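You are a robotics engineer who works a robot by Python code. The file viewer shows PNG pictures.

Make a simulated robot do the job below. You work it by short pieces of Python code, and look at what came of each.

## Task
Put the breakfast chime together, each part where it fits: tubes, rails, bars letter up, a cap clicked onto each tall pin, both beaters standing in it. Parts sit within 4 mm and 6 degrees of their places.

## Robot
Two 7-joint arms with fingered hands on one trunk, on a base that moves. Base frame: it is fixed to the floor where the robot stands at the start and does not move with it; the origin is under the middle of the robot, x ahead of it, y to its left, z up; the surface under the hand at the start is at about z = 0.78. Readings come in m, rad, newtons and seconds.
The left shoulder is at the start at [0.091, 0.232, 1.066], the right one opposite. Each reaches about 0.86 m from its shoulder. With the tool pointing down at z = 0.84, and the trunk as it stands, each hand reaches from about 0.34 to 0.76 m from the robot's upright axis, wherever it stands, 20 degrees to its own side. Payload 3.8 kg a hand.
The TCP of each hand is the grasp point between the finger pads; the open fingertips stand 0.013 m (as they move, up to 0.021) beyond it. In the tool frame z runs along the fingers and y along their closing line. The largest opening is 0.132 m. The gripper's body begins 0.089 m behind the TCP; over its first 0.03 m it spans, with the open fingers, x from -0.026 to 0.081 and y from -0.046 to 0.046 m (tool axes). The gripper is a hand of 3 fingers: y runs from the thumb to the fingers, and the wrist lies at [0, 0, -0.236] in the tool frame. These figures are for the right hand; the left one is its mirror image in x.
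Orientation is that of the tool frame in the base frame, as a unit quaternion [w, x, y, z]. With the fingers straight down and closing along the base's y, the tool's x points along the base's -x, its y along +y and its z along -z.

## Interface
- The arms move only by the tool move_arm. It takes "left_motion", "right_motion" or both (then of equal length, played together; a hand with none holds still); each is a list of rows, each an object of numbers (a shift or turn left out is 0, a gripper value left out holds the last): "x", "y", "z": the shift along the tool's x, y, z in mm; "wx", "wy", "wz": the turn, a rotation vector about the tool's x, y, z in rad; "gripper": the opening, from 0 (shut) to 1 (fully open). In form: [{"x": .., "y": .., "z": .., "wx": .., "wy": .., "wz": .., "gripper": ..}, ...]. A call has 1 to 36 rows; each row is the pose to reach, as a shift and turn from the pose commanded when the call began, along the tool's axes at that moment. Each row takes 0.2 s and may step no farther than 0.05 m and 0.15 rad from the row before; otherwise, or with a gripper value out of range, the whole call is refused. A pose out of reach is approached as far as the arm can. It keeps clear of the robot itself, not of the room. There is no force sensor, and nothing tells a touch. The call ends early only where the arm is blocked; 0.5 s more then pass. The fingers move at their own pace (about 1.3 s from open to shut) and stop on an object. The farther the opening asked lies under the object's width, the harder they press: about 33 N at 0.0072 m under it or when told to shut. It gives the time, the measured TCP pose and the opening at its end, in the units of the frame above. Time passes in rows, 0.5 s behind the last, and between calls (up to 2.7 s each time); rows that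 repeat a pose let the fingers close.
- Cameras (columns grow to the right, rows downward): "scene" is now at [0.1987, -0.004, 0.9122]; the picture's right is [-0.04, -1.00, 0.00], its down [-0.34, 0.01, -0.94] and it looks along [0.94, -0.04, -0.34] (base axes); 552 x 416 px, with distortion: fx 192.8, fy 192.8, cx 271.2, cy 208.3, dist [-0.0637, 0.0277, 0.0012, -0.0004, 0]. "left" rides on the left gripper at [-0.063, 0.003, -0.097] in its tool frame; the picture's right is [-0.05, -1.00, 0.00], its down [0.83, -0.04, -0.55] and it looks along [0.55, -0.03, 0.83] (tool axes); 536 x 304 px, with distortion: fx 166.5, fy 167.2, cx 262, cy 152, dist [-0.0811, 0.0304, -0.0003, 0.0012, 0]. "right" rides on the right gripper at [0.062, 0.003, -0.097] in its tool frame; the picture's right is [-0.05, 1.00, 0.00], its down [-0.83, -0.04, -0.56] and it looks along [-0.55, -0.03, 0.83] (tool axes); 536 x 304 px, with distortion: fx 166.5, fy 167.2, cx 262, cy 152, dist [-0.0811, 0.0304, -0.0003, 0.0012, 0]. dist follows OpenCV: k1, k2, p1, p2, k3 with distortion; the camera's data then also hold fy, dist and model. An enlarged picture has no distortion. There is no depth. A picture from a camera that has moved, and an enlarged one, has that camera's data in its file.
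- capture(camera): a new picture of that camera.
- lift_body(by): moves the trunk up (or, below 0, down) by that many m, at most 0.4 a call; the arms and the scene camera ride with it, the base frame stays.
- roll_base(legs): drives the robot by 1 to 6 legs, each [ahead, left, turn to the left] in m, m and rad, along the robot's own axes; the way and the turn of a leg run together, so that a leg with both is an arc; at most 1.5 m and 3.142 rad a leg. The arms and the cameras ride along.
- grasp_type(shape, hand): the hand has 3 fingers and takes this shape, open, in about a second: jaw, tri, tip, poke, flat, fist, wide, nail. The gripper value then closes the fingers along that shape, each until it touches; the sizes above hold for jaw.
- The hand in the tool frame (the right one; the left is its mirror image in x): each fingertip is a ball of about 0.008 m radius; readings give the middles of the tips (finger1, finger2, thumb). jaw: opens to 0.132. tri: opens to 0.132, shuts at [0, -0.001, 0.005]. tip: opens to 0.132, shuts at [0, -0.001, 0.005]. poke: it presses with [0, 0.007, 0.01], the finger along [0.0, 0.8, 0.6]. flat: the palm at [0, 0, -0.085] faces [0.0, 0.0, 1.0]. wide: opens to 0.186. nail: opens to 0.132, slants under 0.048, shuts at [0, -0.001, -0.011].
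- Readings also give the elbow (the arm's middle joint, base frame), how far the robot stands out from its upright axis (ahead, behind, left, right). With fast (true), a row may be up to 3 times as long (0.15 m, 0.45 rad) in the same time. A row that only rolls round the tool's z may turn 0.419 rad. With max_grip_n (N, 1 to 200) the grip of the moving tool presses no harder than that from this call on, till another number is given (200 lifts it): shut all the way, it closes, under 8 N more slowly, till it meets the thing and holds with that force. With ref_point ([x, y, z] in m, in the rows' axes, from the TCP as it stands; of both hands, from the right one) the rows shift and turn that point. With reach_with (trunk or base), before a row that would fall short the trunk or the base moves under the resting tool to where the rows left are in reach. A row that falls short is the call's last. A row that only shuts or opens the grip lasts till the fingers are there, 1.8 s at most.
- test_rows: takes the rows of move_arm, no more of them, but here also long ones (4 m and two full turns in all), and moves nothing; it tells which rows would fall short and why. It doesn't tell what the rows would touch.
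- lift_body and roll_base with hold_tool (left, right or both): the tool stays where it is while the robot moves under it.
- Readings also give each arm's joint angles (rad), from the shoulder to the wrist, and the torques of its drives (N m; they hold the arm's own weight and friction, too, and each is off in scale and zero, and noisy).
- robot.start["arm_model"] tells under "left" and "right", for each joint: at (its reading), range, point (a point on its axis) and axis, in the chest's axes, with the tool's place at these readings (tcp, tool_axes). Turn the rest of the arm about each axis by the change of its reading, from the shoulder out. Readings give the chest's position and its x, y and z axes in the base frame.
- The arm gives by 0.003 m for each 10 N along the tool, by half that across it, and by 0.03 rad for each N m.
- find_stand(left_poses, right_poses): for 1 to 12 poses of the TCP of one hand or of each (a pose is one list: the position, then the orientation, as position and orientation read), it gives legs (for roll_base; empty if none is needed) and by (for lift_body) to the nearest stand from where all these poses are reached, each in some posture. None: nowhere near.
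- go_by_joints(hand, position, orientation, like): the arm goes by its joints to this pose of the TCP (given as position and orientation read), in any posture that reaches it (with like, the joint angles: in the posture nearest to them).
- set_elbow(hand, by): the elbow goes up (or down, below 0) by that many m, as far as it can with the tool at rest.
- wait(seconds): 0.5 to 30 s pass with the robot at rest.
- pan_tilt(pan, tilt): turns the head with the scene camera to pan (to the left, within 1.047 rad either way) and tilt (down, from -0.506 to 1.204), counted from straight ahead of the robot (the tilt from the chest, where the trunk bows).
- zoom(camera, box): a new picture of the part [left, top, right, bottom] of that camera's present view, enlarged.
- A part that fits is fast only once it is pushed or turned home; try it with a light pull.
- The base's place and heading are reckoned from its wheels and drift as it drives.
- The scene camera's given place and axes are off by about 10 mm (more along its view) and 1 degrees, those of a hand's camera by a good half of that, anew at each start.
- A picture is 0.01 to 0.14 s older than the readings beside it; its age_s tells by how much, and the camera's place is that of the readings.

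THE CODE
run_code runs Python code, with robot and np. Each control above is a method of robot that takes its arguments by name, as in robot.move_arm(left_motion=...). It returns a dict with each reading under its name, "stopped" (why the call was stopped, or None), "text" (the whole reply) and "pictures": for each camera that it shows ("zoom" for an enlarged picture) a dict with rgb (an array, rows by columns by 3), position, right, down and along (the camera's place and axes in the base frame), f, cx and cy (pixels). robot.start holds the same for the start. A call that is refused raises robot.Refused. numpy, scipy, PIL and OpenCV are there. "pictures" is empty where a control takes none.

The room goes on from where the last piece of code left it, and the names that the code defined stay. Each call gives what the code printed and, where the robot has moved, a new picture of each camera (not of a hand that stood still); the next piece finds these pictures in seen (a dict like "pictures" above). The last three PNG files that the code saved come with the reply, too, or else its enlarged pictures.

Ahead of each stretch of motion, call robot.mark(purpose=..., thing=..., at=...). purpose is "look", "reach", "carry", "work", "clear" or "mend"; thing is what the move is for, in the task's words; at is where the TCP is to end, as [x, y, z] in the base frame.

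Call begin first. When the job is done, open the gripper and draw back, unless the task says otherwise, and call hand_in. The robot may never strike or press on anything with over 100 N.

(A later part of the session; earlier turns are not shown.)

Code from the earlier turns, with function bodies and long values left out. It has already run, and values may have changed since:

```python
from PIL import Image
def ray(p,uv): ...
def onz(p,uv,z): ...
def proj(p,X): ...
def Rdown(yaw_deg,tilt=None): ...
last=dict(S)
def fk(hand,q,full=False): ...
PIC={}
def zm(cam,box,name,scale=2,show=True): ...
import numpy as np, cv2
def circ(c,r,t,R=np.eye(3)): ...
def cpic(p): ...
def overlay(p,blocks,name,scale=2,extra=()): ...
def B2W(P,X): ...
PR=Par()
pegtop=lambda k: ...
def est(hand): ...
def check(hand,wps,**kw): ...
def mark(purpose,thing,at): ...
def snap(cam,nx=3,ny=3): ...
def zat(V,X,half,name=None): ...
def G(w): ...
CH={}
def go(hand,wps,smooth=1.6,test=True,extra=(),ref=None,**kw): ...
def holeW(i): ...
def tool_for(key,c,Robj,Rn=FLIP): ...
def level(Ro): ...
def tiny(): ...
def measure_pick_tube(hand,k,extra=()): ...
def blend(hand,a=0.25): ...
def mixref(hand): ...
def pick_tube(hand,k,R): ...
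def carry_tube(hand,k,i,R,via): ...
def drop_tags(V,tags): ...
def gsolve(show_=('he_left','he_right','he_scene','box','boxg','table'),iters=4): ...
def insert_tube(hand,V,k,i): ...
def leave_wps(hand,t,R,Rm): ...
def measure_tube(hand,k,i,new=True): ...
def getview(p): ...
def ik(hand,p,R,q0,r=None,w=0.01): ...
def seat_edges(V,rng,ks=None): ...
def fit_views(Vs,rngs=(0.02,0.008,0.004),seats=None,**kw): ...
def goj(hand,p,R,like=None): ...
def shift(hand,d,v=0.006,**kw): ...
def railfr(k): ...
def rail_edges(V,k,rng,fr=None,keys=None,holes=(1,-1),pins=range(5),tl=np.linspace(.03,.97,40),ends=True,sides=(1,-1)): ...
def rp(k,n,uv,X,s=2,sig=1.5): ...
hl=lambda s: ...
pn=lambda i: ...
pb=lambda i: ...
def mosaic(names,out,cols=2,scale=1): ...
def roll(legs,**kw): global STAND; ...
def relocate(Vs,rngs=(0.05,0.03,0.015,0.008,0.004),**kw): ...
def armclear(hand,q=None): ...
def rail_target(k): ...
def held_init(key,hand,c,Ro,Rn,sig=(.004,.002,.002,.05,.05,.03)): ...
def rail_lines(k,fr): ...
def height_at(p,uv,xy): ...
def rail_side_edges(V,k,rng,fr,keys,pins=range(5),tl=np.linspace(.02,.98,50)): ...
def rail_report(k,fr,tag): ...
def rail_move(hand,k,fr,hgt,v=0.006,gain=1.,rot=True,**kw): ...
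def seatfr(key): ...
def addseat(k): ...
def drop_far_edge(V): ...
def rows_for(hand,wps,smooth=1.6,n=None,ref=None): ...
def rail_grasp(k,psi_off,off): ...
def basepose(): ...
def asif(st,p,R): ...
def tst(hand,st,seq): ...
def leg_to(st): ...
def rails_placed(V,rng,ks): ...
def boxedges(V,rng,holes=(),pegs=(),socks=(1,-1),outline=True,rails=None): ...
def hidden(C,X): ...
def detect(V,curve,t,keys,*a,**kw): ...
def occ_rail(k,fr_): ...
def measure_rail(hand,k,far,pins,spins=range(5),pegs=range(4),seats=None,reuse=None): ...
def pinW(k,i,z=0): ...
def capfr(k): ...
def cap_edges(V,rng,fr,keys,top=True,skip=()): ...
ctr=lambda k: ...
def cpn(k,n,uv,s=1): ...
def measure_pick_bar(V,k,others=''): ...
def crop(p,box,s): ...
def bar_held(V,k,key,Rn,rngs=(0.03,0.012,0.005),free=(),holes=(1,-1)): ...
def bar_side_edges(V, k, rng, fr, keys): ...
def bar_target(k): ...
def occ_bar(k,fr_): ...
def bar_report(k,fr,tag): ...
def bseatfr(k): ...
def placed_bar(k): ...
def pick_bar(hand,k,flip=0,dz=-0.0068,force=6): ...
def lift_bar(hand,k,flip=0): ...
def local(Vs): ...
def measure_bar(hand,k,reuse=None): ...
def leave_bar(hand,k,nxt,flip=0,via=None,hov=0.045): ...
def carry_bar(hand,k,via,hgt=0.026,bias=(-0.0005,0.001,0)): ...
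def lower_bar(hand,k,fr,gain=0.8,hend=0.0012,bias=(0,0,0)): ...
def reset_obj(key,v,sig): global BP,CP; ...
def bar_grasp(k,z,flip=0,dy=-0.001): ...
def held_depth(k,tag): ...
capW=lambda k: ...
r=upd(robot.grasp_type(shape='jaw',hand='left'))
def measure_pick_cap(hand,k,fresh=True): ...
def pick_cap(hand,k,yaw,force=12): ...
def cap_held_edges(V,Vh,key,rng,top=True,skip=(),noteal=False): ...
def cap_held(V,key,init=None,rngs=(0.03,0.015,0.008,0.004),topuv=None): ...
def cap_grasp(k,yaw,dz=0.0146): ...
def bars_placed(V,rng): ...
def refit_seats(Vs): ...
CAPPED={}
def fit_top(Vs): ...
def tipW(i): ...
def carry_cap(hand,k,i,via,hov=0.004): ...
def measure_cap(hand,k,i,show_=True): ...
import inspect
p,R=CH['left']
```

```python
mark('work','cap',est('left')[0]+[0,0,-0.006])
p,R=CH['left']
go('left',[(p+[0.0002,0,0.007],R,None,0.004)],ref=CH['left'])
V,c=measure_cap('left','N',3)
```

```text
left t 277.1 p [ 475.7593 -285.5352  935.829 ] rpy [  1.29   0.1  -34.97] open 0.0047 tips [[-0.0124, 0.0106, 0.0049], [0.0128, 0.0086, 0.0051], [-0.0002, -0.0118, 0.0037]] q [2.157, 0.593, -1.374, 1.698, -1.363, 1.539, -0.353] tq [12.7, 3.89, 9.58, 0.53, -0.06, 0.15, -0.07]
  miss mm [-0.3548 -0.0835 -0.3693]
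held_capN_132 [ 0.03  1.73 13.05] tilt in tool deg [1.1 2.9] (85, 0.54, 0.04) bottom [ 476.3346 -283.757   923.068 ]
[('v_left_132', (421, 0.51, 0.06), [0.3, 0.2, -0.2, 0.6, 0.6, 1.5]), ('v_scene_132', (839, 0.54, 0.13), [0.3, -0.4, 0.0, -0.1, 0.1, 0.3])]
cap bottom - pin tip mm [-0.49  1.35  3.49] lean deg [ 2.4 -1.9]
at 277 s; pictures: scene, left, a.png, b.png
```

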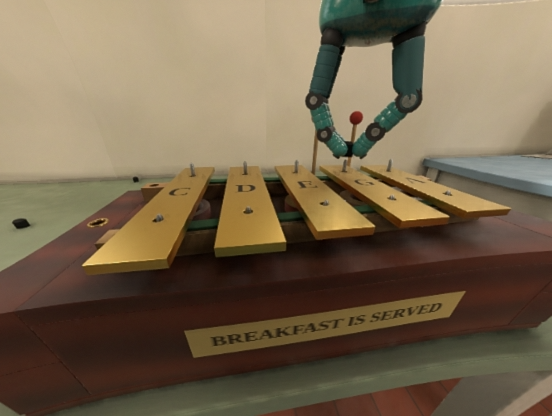

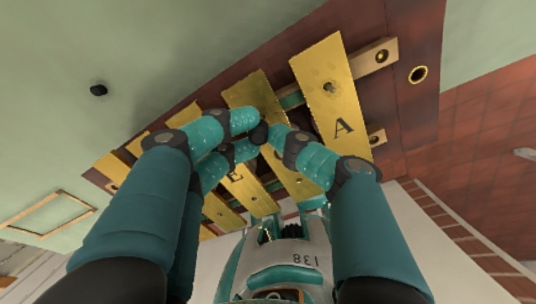

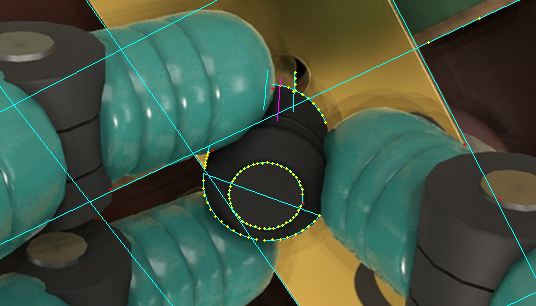

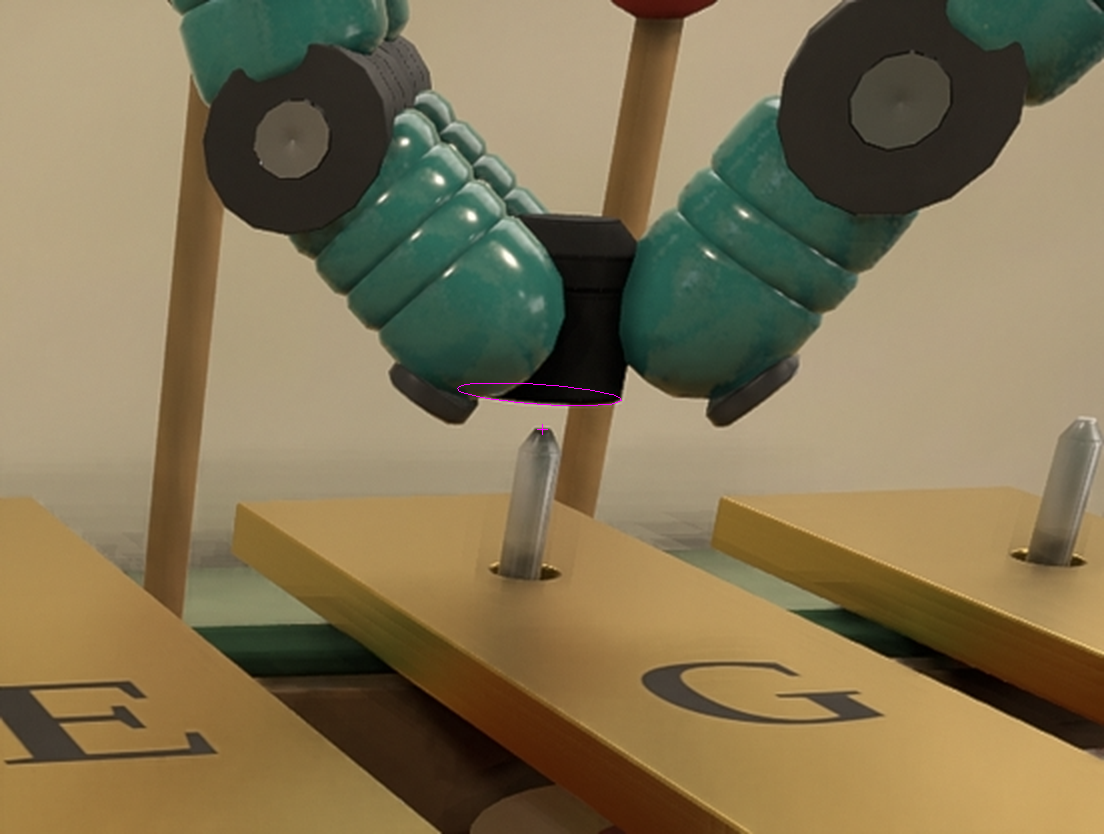

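```python
p,R=CH['left']
go('left',[(p+[0.0004,-0.0008,-0.002],R,None,0.003),(p+[0.0004,-0.0008,-0.0135],R,None,0.004)],ref=CH['left'])
V,c=measure_cap('left','N',3)
```

```text
left t 278.6 p [ 476.0247 -286.1973  922.4845] rpy [  1.3    0.17 -34.97] open 0.0047 tips [[-0.0124, 0.0106, 0.0049], [0.0128, 0.0086, 0.0051], [-0.0002, -0.0118, 0.0037]] q [2.136, 0.586, -1.386, 1.702, -1.384, 1.524, -0.349] tq [12.39, 4.5, 9.31, 1.53, -0.08, -0.03, 0.03]
  miss mm [-0.4895  0.0543 -0.2138]
held_capN_133 [ 0.03  1.69 12.73] tilt in tool deg [1.3 2.7] (87, 0.55, 0.02) bottom [ 477.4897 -284.5281  910.3806]
[('v_left_133', (403, 0.46, 0.05), [-0.3, -0.2, 0.5, 0.5, -0.0, 0.1]), ('v_scene_133', (826, 0.55, 0.13), [0.3, -0.4, 0.1, -0.2, 0.1, 0.4])]
cap bottom - pin tip mm [ 0.07  0.13 -8.52] lean deg [ 2.3 -1.7]
at 279 s; pictures: scene, left, a.png, b.png
```

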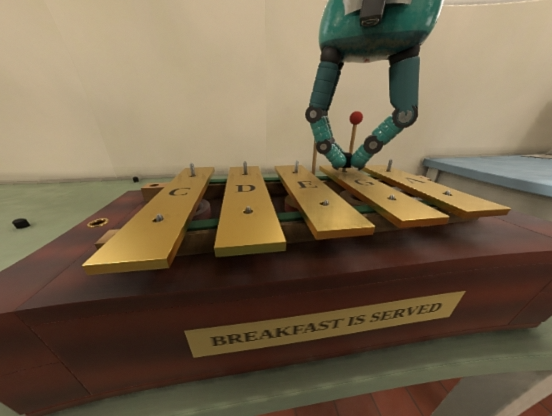

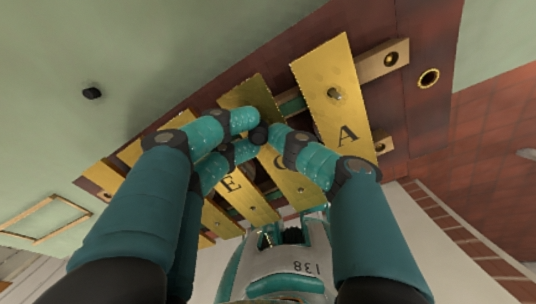

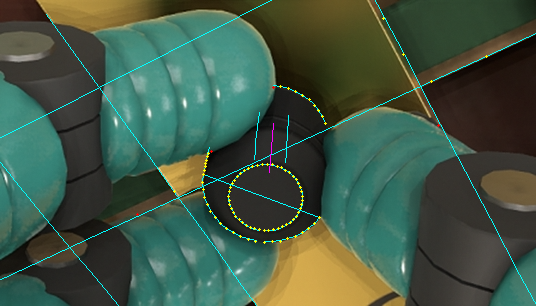

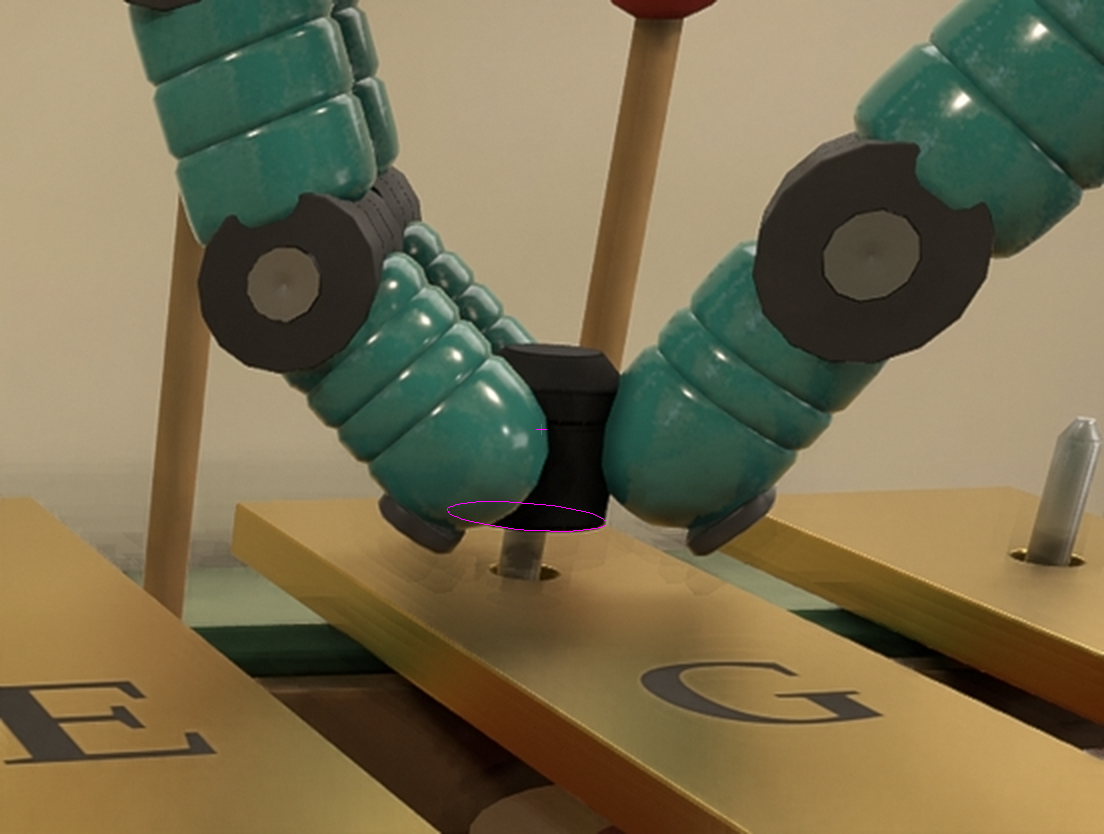

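```python
def jacW(hand):
    q=np.array(last[hand+'_joint angles']);C=np.array(last['chest axes'])
    J=np.zeros((3,7));p0=fk(hand,q)[0]
    for j in range(7):
        d=q.copy();d[j]+=1e-4;J[:,j]=(fk(hand,d)[0]-p0)/1e-4
    return C.T@J
def force(hand,tq0):
    J=jacW(hand);d=np.array(last[hand+'_joint torques'])-tq0
    F=np.linalg.lstsq(J.T,d,rcond=None)[0];fz=(J[2]@d)/(J[2]@J[2]);print('force on thing N (base)',np.round(F,1),'z only',round(fz,1));return F
tq0=np.array(last['left_joint torques']);print(np.round(jacW('left'),2))
p,R=CH['left']
go('left',[(p+[0,0,-0.006],R,0,0.0015)],ref=CH['left'],max_grip_n=20)
force('left',tq0)
V,c=measure_cap('left','N',3)
```

```text
[[ 0.07  0.38 -0.1  -0.29 -0.23  0.06 -0.  ]
 [-0.14  0.21 -0.24  0.1   0.06  0.23 -0.  ]
 [ 0.39  0.13  0.32 -0.06 -0.    0.01 -0.  ]]
left t 279.8 p [ 475.5935 -286.5494  920.8162] rpy [  1.2    0.01 -34.9 ] open 0.0043 tips [[-0.0115, 0.0059, 0.0035], [0.012, 0.0062, 0.0053], [0.0001, -0.01, 0.0035]] q [2.131, 0.585, -1.389, 1.702, -1.391, 1.517, -0.349] tq [9.95, 3.9, 5.46, 0.61, -0.3, 0.6, -0.06]
  miss mm [-0.9206 -0.2978  4.1179]
force on thing N (base) [ 2.8  0.4 -8.6] z only -8.1
held_capN_134 [ 0.75  2.93 10.68] tilt in tool deg [0.7 1.3] (63, 1.89, 0.33) bottom [ 476.9017 -283.2562  910.3877]
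[('v_left_134', (412, 0.48, 0.06), [-0.3, -0.5, -0.6, 0.6, 0.4, -0.1]), ('v_scene_134', (829, 0.59, 0.14), [0.4, -0.4, 0.0, -0.1, 0.2, 0.3])]
cap bottom - pin tip mm [-0.56  1.05 -9.55] lean deg [ 0.8 -1.2]
at 280 s; pictures: scene, left, a.png, b.png
```

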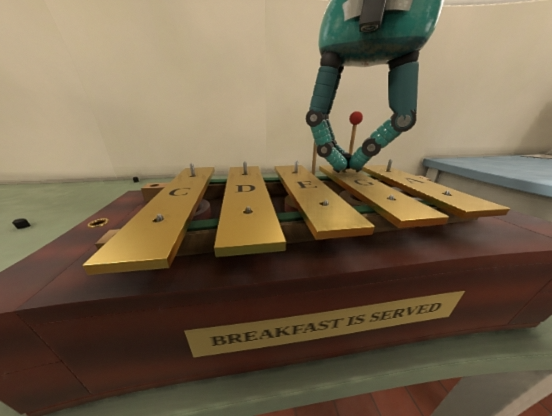

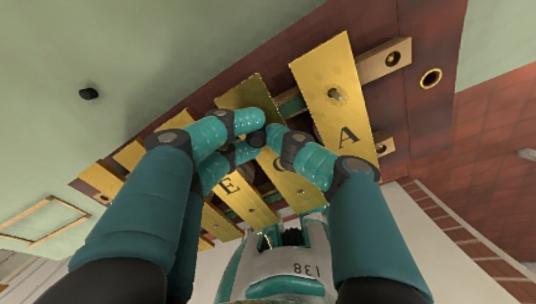

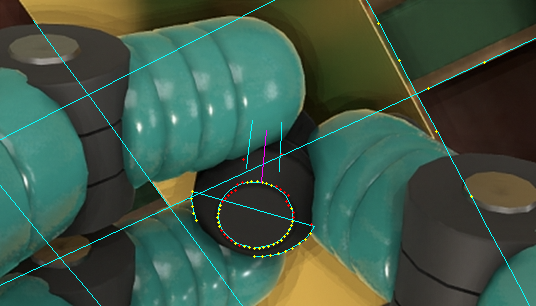

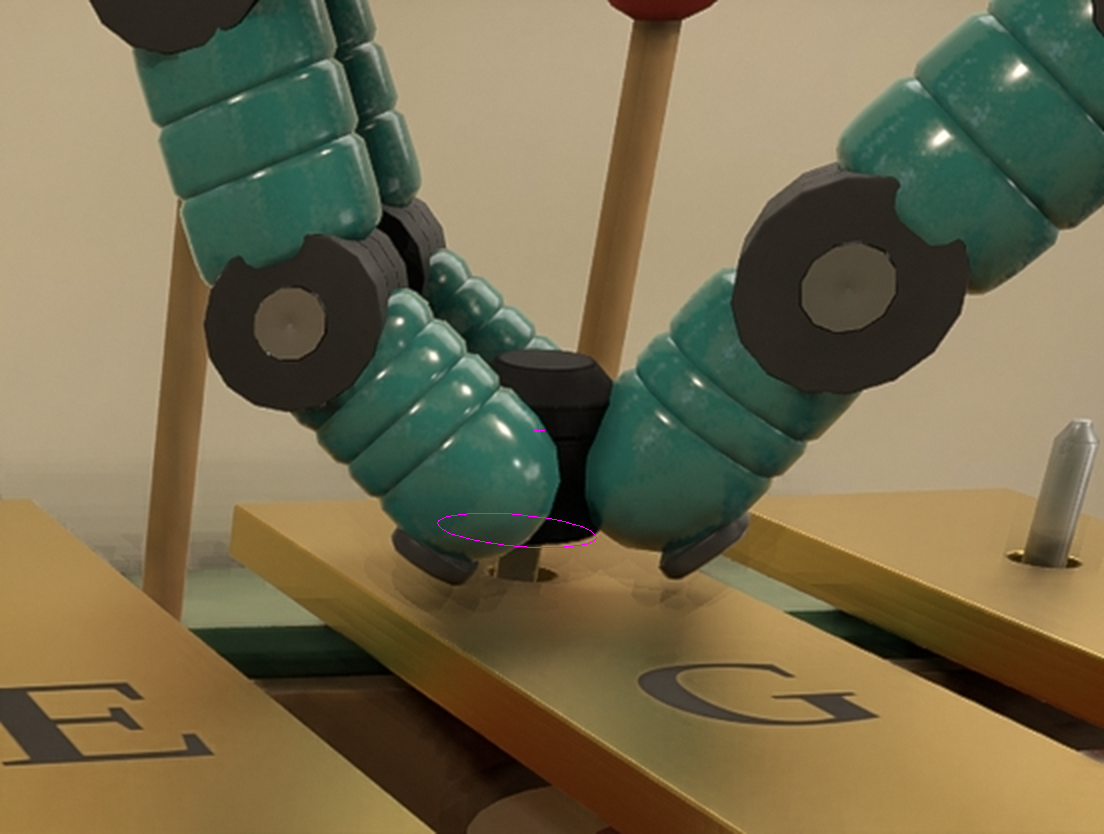

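```python
p,R=CH['left']
go('left',[(p+[0,0,-0.003],R,0,0.0015)],ref=CH['left'],max_grip_n=20)
force('left',tq0)
S_=snap('scene');zat(S_,tipW(3),35,'t1');overlay(PIC['t1'],[],'c.png',2)
p,R=CH['left']
go('left',[(p+[0,0,0.009],R,0,0.0045),(p+[0,0,0.015],R,0,0.003)],ref=CH['left'],max_grip_n=5)
force('left',tq0)
V,c=measure_cap('left','N',3)
```

```text
left t 280.7 p [ 475.2284 -287.9221  918.8247] rpy [  1.21   0.05 -34.93] open 0.0048 tips [[-0.0115, 0.0059, 0.0035], [0.012, 0.0062, 0.0053], [-0.0002, -0.0087, 0.0014]] q [2.129, 0.581, -1.391, 1.702, -1.393, 1.515, -0.347] tq [9.03, 3.22, 4.2, 1.14, -0.42, 0.48, -0.01]
  miss mm [-1.2858 -1.6705  5.1264]
force on thing N (base) [  2.4   0.4 -11.8] z only -11.3
left t 282.4 p [ 476.2454 -287.1466  930.2706] rpy [  1.44  -0.26 -35.02] open 0.0036 tips [[-0.0118, 0.0091, 0.0049], [0.0116, 0.0085, 0.0061], [-0.0001, -0.0094, 0.0034]] q [2.145, 0.588, -1.379, 1.7, -1.382, 1.532, -0.351] tq [13.24, 5.54, 10.53, 0.44, -0.4, 0.2, 0.02]
  miss mm [-0.2688 -0.895   1.5723]
force on thing N (base) [ 2.  -0.6  2.7] z only 3.4
held_capN_136 [-0.06  2.88 11.28] tilt in tool deg [3.4 1.4] (80, 0.98, 0.31) bottom [ 478.3319 -284.5046  918.6632]
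[('v_left_136', (306, 0.7, 0.16), [0.0, 0.3, -0.8, 2.0, 0.5, 0.1]), ('v_scene_136', (578, 1.24, 0.35), [0.3, -0.8, 0.3, 1.1, 1.8, 1.4])]
cap bottom - pin tip mm [ 0.74  0.28 -1.52] lean deg [2.1 0.8]
at 282 s; pictures: scene, left, c.png, a.png, b.png
```

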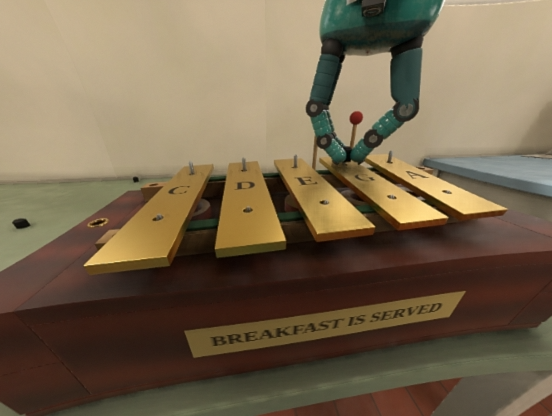

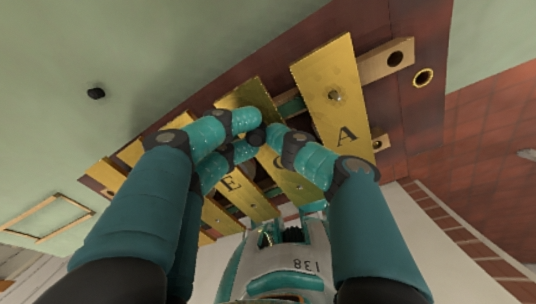

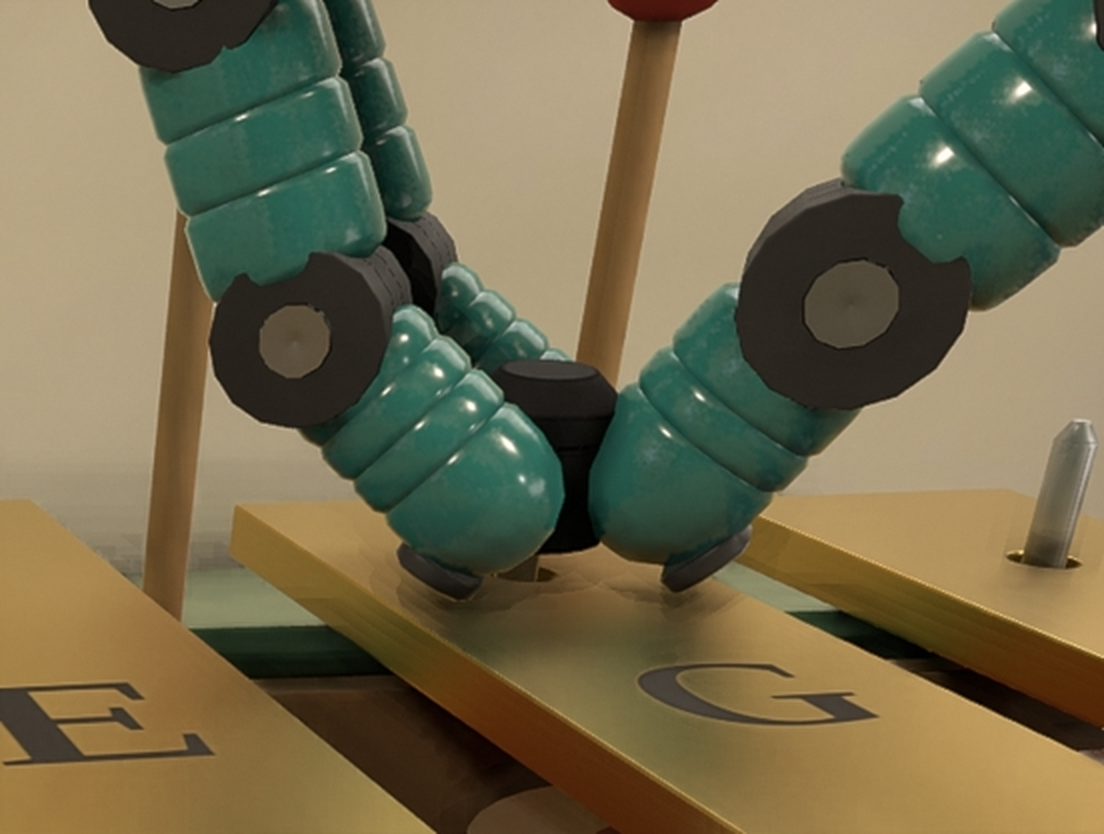

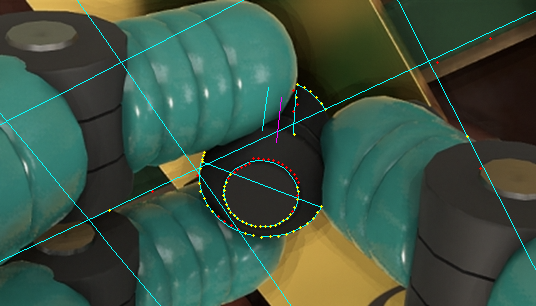

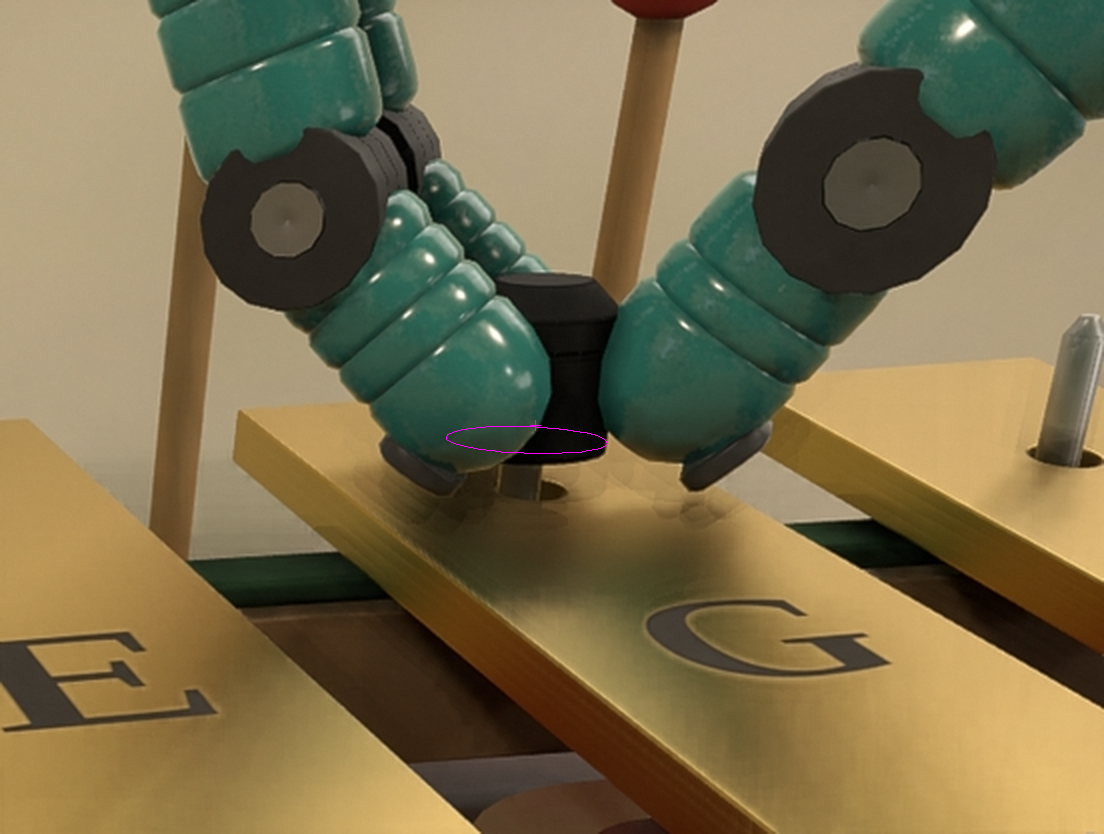

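```python
for k in PR.keys() if hasattr(PR,'keys') else []:
    if not k.startswith(('v_','held','cam')): print(k,np.round(PR[k]*1000,1))
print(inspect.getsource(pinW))
S_=snap('scene')
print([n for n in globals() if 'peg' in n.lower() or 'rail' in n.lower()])
zm('left',[360,20,460,100]) if False else None
r=robot.zoom('left',[355,25,455,95]);from PIL import Image
Image.fromarray(r['pictures']['zoom']['rgb']).resize((1072,750)).save('a.png')
r=robot.zoom('scene',[120,150,280,240]);Image.fromarray(r['pictures']['zoom']['rgb']).resize((1104,620)).save('b.png')
r=robot.zoom('scene',[340,130,520,240]);Image.fromarray(r['pictures']['zoom']['rgb']).resize((1104,675)).save('c.png')
```

```text
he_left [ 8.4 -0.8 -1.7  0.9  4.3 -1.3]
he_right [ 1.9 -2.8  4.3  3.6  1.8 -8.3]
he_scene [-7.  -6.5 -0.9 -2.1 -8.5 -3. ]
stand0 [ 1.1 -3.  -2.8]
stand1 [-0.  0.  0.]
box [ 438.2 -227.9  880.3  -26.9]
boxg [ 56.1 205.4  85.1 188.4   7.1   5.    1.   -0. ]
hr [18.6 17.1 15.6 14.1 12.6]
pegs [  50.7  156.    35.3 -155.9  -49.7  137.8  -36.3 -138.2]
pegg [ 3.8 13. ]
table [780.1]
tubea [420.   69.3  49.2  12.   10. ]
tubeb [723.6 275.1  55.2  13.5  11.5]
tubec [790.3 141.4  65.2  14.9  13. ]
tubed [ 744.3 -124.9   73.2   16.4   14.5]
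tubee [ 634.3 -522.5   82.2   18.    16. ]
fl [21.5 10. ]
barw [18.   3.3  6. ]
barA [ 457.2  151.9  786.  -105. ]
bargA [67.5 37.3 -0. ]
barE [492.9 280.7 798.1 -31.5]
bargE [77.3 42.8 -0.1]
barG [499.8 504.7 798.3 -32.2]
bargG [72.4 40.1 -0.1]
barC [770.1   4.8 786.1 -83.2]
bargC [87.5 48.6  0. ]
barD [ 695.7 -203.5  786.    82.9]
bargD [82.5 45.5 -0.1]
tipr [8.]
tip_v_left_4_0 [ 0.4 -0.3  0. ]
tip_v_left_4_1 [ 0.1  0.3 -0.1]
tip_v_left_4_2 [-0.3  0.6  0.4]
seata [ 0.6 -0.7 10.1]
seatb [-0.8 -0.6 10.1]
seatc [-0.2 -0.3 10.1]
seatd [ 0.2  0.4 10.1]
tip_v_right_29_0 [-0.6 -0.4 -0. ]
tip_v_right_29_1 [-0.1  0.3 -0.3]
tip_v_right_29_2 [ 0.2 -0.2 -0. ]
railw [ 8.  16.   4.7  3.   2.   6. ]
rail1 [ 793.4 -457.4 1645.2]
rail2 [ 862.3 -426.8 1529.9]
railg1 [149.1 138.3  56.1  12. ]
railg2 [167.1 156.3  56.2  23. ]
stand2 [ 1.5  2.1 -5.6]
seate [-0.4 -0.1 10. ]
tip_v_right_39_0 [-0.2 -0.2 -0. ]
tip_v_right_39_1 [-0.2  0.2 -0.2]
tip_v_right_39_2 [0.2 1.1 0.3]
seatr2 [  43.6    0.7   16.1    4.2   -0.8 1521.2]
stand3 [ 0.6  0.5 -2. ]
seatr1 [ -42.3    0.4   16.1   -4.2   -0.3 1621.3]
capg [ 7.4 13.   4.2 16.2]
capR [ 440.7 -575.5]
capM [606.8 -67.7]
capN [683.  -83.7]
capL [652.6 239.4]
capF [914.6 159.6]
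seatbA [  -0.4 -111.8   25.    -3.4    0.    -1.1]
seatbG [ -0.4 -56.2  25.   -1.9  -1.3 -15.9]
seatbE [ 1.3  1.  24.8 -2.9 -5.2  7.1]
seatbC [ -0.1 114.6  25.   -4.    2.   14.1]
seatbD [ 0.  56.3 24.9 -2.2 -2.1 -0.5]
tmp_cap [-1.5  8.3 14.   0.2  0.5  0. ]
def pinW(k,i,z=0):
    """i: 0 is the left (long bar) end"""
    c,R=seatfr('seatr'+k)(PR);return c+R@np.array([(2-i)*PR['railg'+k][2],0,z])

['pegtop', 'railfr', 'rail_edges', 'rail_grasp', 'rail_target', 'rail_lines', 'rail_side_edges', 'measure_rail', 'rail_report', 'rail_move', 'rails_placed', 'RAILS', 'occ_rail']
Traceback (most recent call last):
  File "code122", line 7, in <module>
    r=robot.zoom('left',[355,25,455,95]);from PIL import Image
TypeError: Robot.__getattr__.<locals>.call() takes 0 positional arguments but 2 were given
at 282 s; pictures: 1889_zoom.png, 1890_zoom.png, 1891_zoom.png
```

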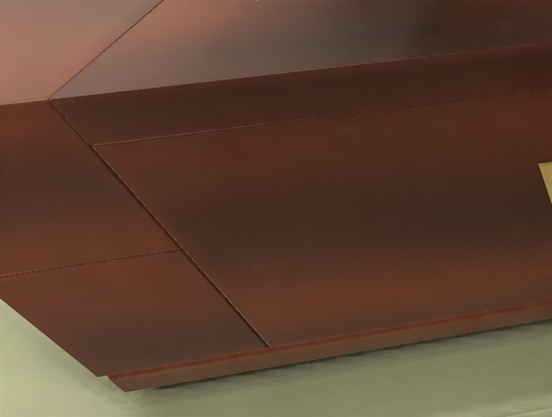

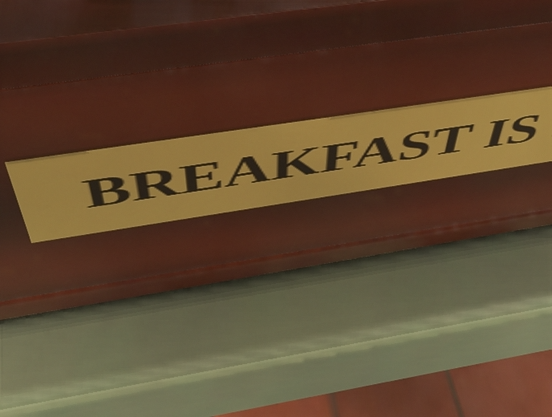

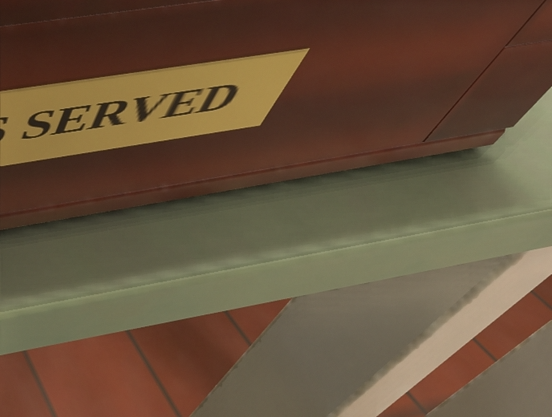

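```python
from PIL import Image
def zs(cam,box,fn,k=2):
    r=robot.zoom(camera=cam,box=box);im=Image.fromarray(r['pictures']['zoom']['rgb']);im.resize((im.width*k,im.height*k),Image.LANCZOS).save(fn)
zs('left',[345,25,465,95],'a.png');zs('scene',[120,140,280,260],'b.png');zs('scene',[350,130,520,250],'c.png')
```

```text
at 282 s; pictures: a.png, b.png, c.png
```

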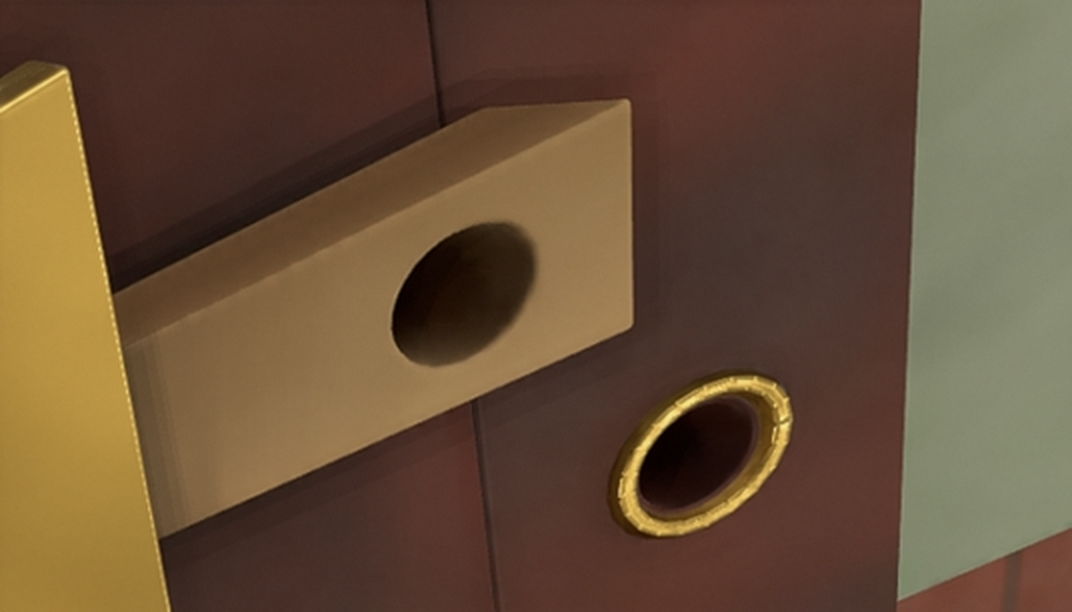

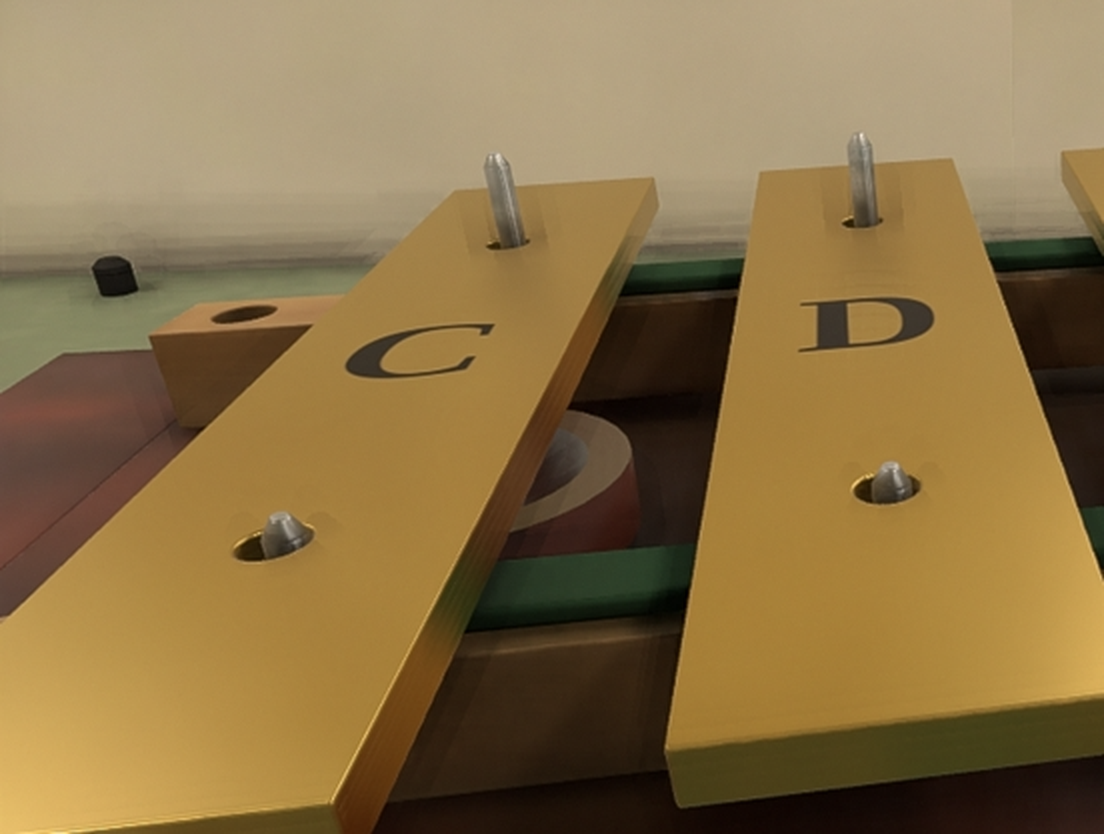

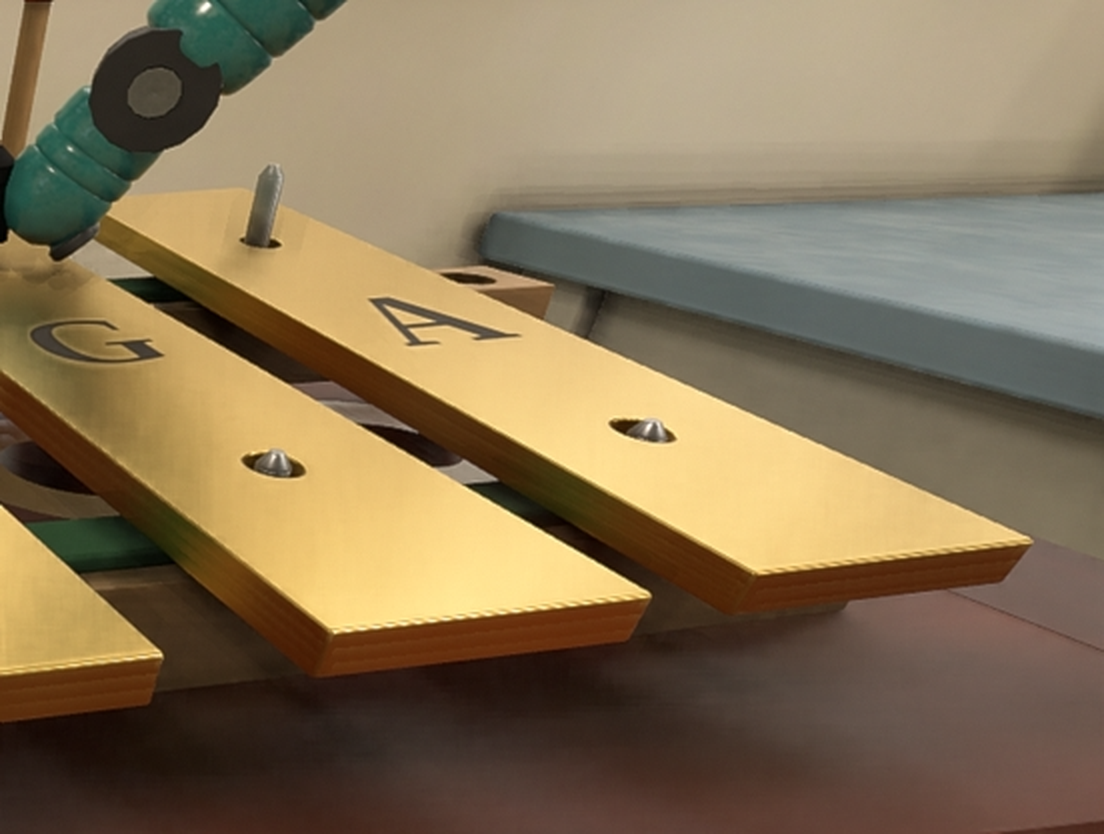

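```python
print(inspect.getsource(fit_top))
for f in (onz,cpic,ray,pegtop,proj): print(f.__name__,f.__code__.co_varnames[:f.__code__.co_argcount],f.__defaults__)
print([V['name'],PR[V['name']]])
sock=B2W(PR,[0,-PR['boxg'][3],0]);pg=B2W(PR,[PR['pegs'][2],PR['pegs'][3],0.028])
zat(V,(sock+pg)/2,34,'t1')
t=np.linspace(0,2*np.pi,40)
overlay(PIC['t1'],[],'a.png',2,extra=[circ(sock+[0,0,0.001],0.0071,t,np.eye(3)),circ(pg,0.0047,t,np.eye(3)),circ(pg-[0,0,0.015],0.0038,t,np.eye(3))])
```

```text
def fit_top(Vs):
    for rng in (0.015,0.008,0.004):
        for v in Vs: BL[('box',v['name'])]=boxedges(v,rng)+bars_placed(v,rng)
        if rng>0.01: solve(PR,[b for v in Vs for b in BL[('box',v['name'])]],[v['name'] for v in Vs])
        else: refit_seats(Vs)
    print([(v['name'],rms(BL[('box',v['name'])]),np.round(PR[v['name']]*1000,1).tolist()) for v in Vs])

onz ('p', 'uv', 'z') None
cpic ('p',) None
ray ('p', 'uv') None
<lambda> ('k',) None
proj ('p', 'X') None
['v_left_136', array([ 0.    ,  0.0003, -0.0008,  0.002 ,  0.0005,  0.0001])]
at 282 s; pictures: a.png
```

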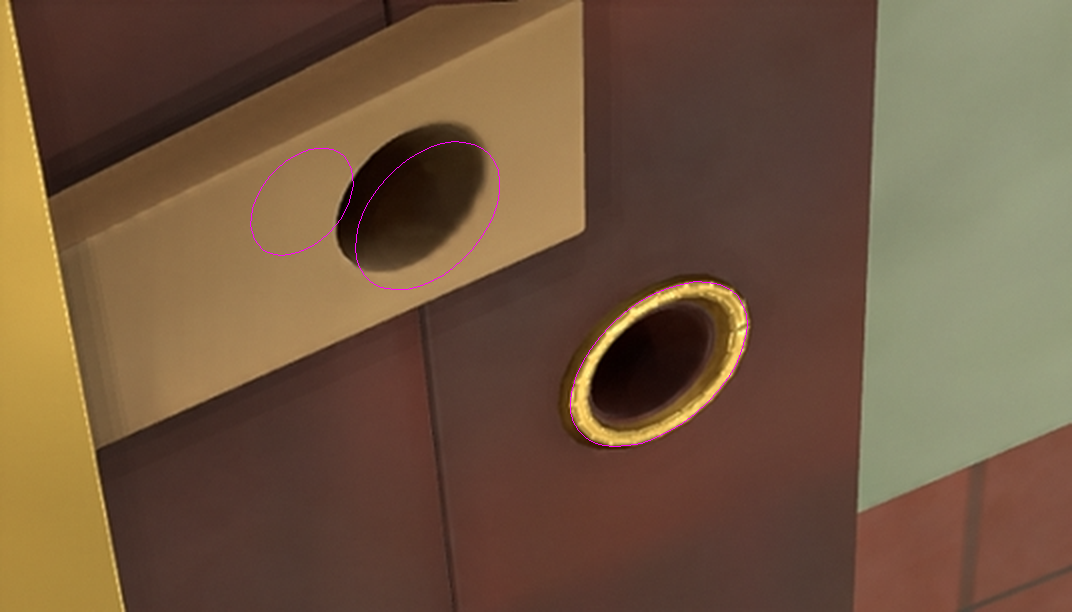

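```python
mark('mend','rail',est('left')[0]+[0,0,-0.009])
p,R=CH['left']
go('left',[(p+[-0.0009,0.0003,-0.002],R,0,0.002),(p+[-0.0009,0.0003,-0.0105],R,0,0.002)],ref=CH['left'])
force('left',tq0)
V,c=measure_cap('left','N',3)
zs('left',[345,25,465,95],'c.png')
```

```text
left t 284.1 p [ 475.1235 -287.6286  921.2273] rpy [  1.4   -0.28 -34.97] open 0.0042 tips [[-0.0119, 0.0081, 0.0047], [0.0124, 0.0075, 0.0056], [-0.0002, -0.0112, 0.0033]] q [2.131, 0.583, -1.388, 1.707, -1.398, 1.518, -0.342] tq [10.95, 3.78, 7.29, 1.16, -0.13, 0.22, -0.01]
  miss mm [-0.4906 -1.677   3.029 ]
force on thing N (base) [ 1.  -0.3 -5. ] z only -4.7
held_capN_137 [ 0.07  2.49 11.03] tilt in tool deg [1.7 0.6] (80, 0.8, 0.04) bottom [ 476.9834 -285.0439  910.6889]
[('v_left_137', (406, 0.44, 0.06), [0.2, 0.4, -1.3, 0.9, -0.3, -0.7]), ('v_scene_137', (820, 0.59, 0.15), [0.2, -0.5, 0.0, 0.1, 0.1, 0.3])]
cap bottom - pin tip mm [-0.23 -0.04 -9.96] lean deg [ 0.4 -0. ]
at 284 s; pictures: scene, left, a.png, b.png, c.png
```

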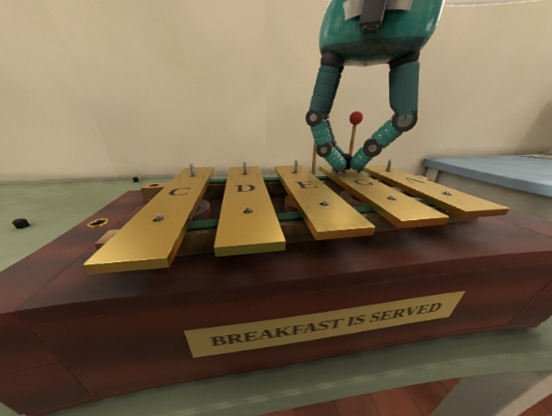

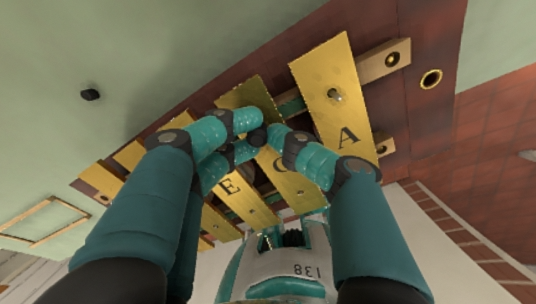

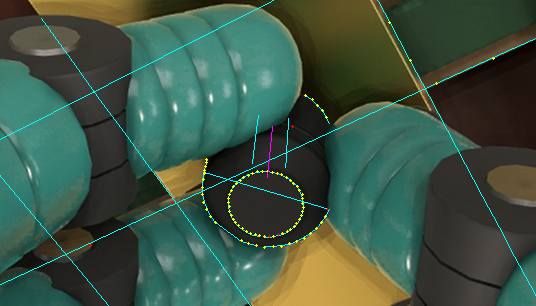

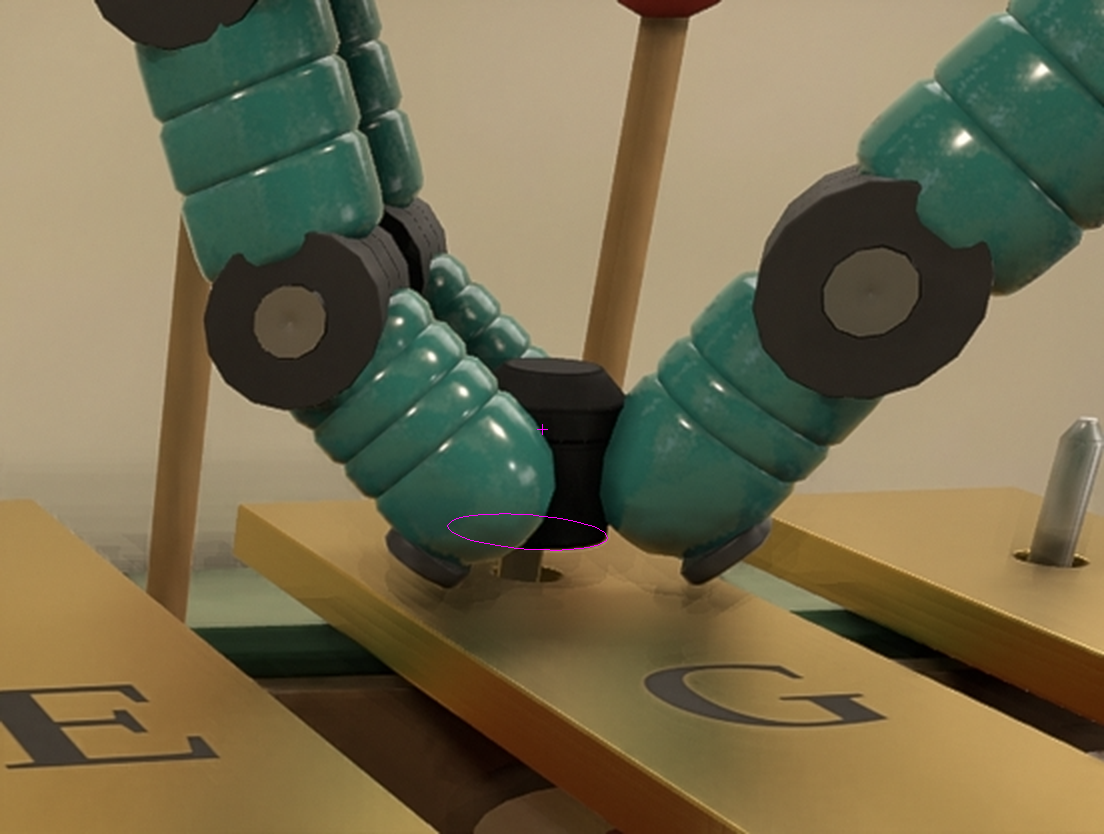

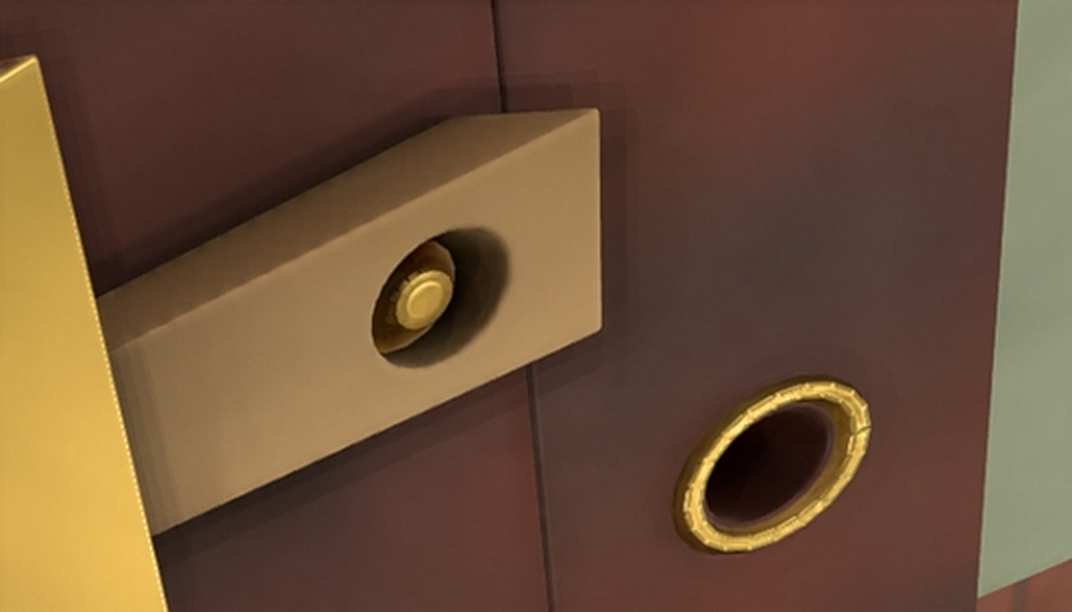

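```python
CAPPED[3]='N'
print({k:np.round(PR[k]*1000,1).tolist() for k in PR.keys() if k.startswith('seatb') or k.startswith('seatr')})
p,R=CH['left']
pg,Rg=cap_grasp('M',-22,dz=0.0172)
wps=[(p+[0,0,0.03],R,None,0.015),(np.array([0.53,-0.20,0.985]),Rdown(-30),None,0.045),(np.array([pg[0]+0.005,pg[1]-0.01,0.95]),Rg,None,0.045),(pg+[0,0,0.08],Rg,None,0.04),(pg+[0,0,0.033],Rg,None,0.025)]
print(check('left',wps) if False else '')
mark('clear','cap',p+[0,0,0.03])
go('left',[(p+[0,0,0.002],R,G(0.024),0.001)],ref=CH['left'])
mark('reach','cap',pg)
go('left',wps,ref=CH['left'])
V=measure_pick_cap('left','M');blend('left')
S_=snap('scene');zat(S_,tipW(3),35,'t1');overlay(PIC['t1'],[],'b.png',2)
```

```text
{'seatb': [-0.8, -0.6, 10.1], 'seatr2': [43.4, 0.5, 16.0, 2.9, 0.1, 1521.5], 'seatr1': [-42.3, 0.5, 16.1, -4.5, -0.3, 1620.9], 'seatbA': [0.6, -111.7, 25.0, 2.3, 1.4, -6.8], 'seatbG': [0.2, -56.0, 25.0, 4.3, 0.8, -7.4], 'seatbE': [1.0, 1.5, 25.0, 2.3, 0.7, -1.4], 'seatbC': [-0.1, 113.4, 25.0, -1.9, 0.9, -0.1], 'seatbD': [-0.1, 57.2, 25.0, 0.1, 1.0, 4.5]}

left t 285.8 p [ 473.7773 -286.9568  920.5981] rpy [  1.46  -0.25 -34.94] open 0.0247 tips [[-0.0114, 0.0192, 0.0059], [0.0119, 0.021, 0.0048], [0.0004, -0.0208, 0.0043]] q [2.131, 0.583, -1.388, 1.71, -1.398, 1.52, -0.34] tq [12.87, 4.32, 9.25, 1.0, -0.1, 0.07, -0.06]
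  miss mm [-1.8369 -1.0052  0.3998]
left t 288.8 p [604.0238 -69.7659 830.226 ] rpy [  1.18  -0.04 -22.08] open 0.0244 tips [[-0.0117, 0.0196, 0.0057], [0.0119, 0.021, 0.0048], [0.0004, -0.0208, 0.0043]] q [1.833, 1.164, -1.452, 1.855, -1.545, 1.377, -0.6] tq [11.21, 4.71, 9.61, 1.62, -0.17, -0.02, -0.08]
  miss mm [-1.9055  0.0332 -0.0272]
cap M [605.9604 -67.6358] view [ 0.0254 -0.0009 -0.0292  0.3594 -0.6844 -0.0011] (117, 0.59, 0.08) in tool [-0.853   1.6755 50.498 ]
  est-chain mm [-1.8339 -0.0369  0.3081] deg [-0.2275  0.0344 -0.1017]
at 289 s; pictures: scene, left, a.png, b.png
```

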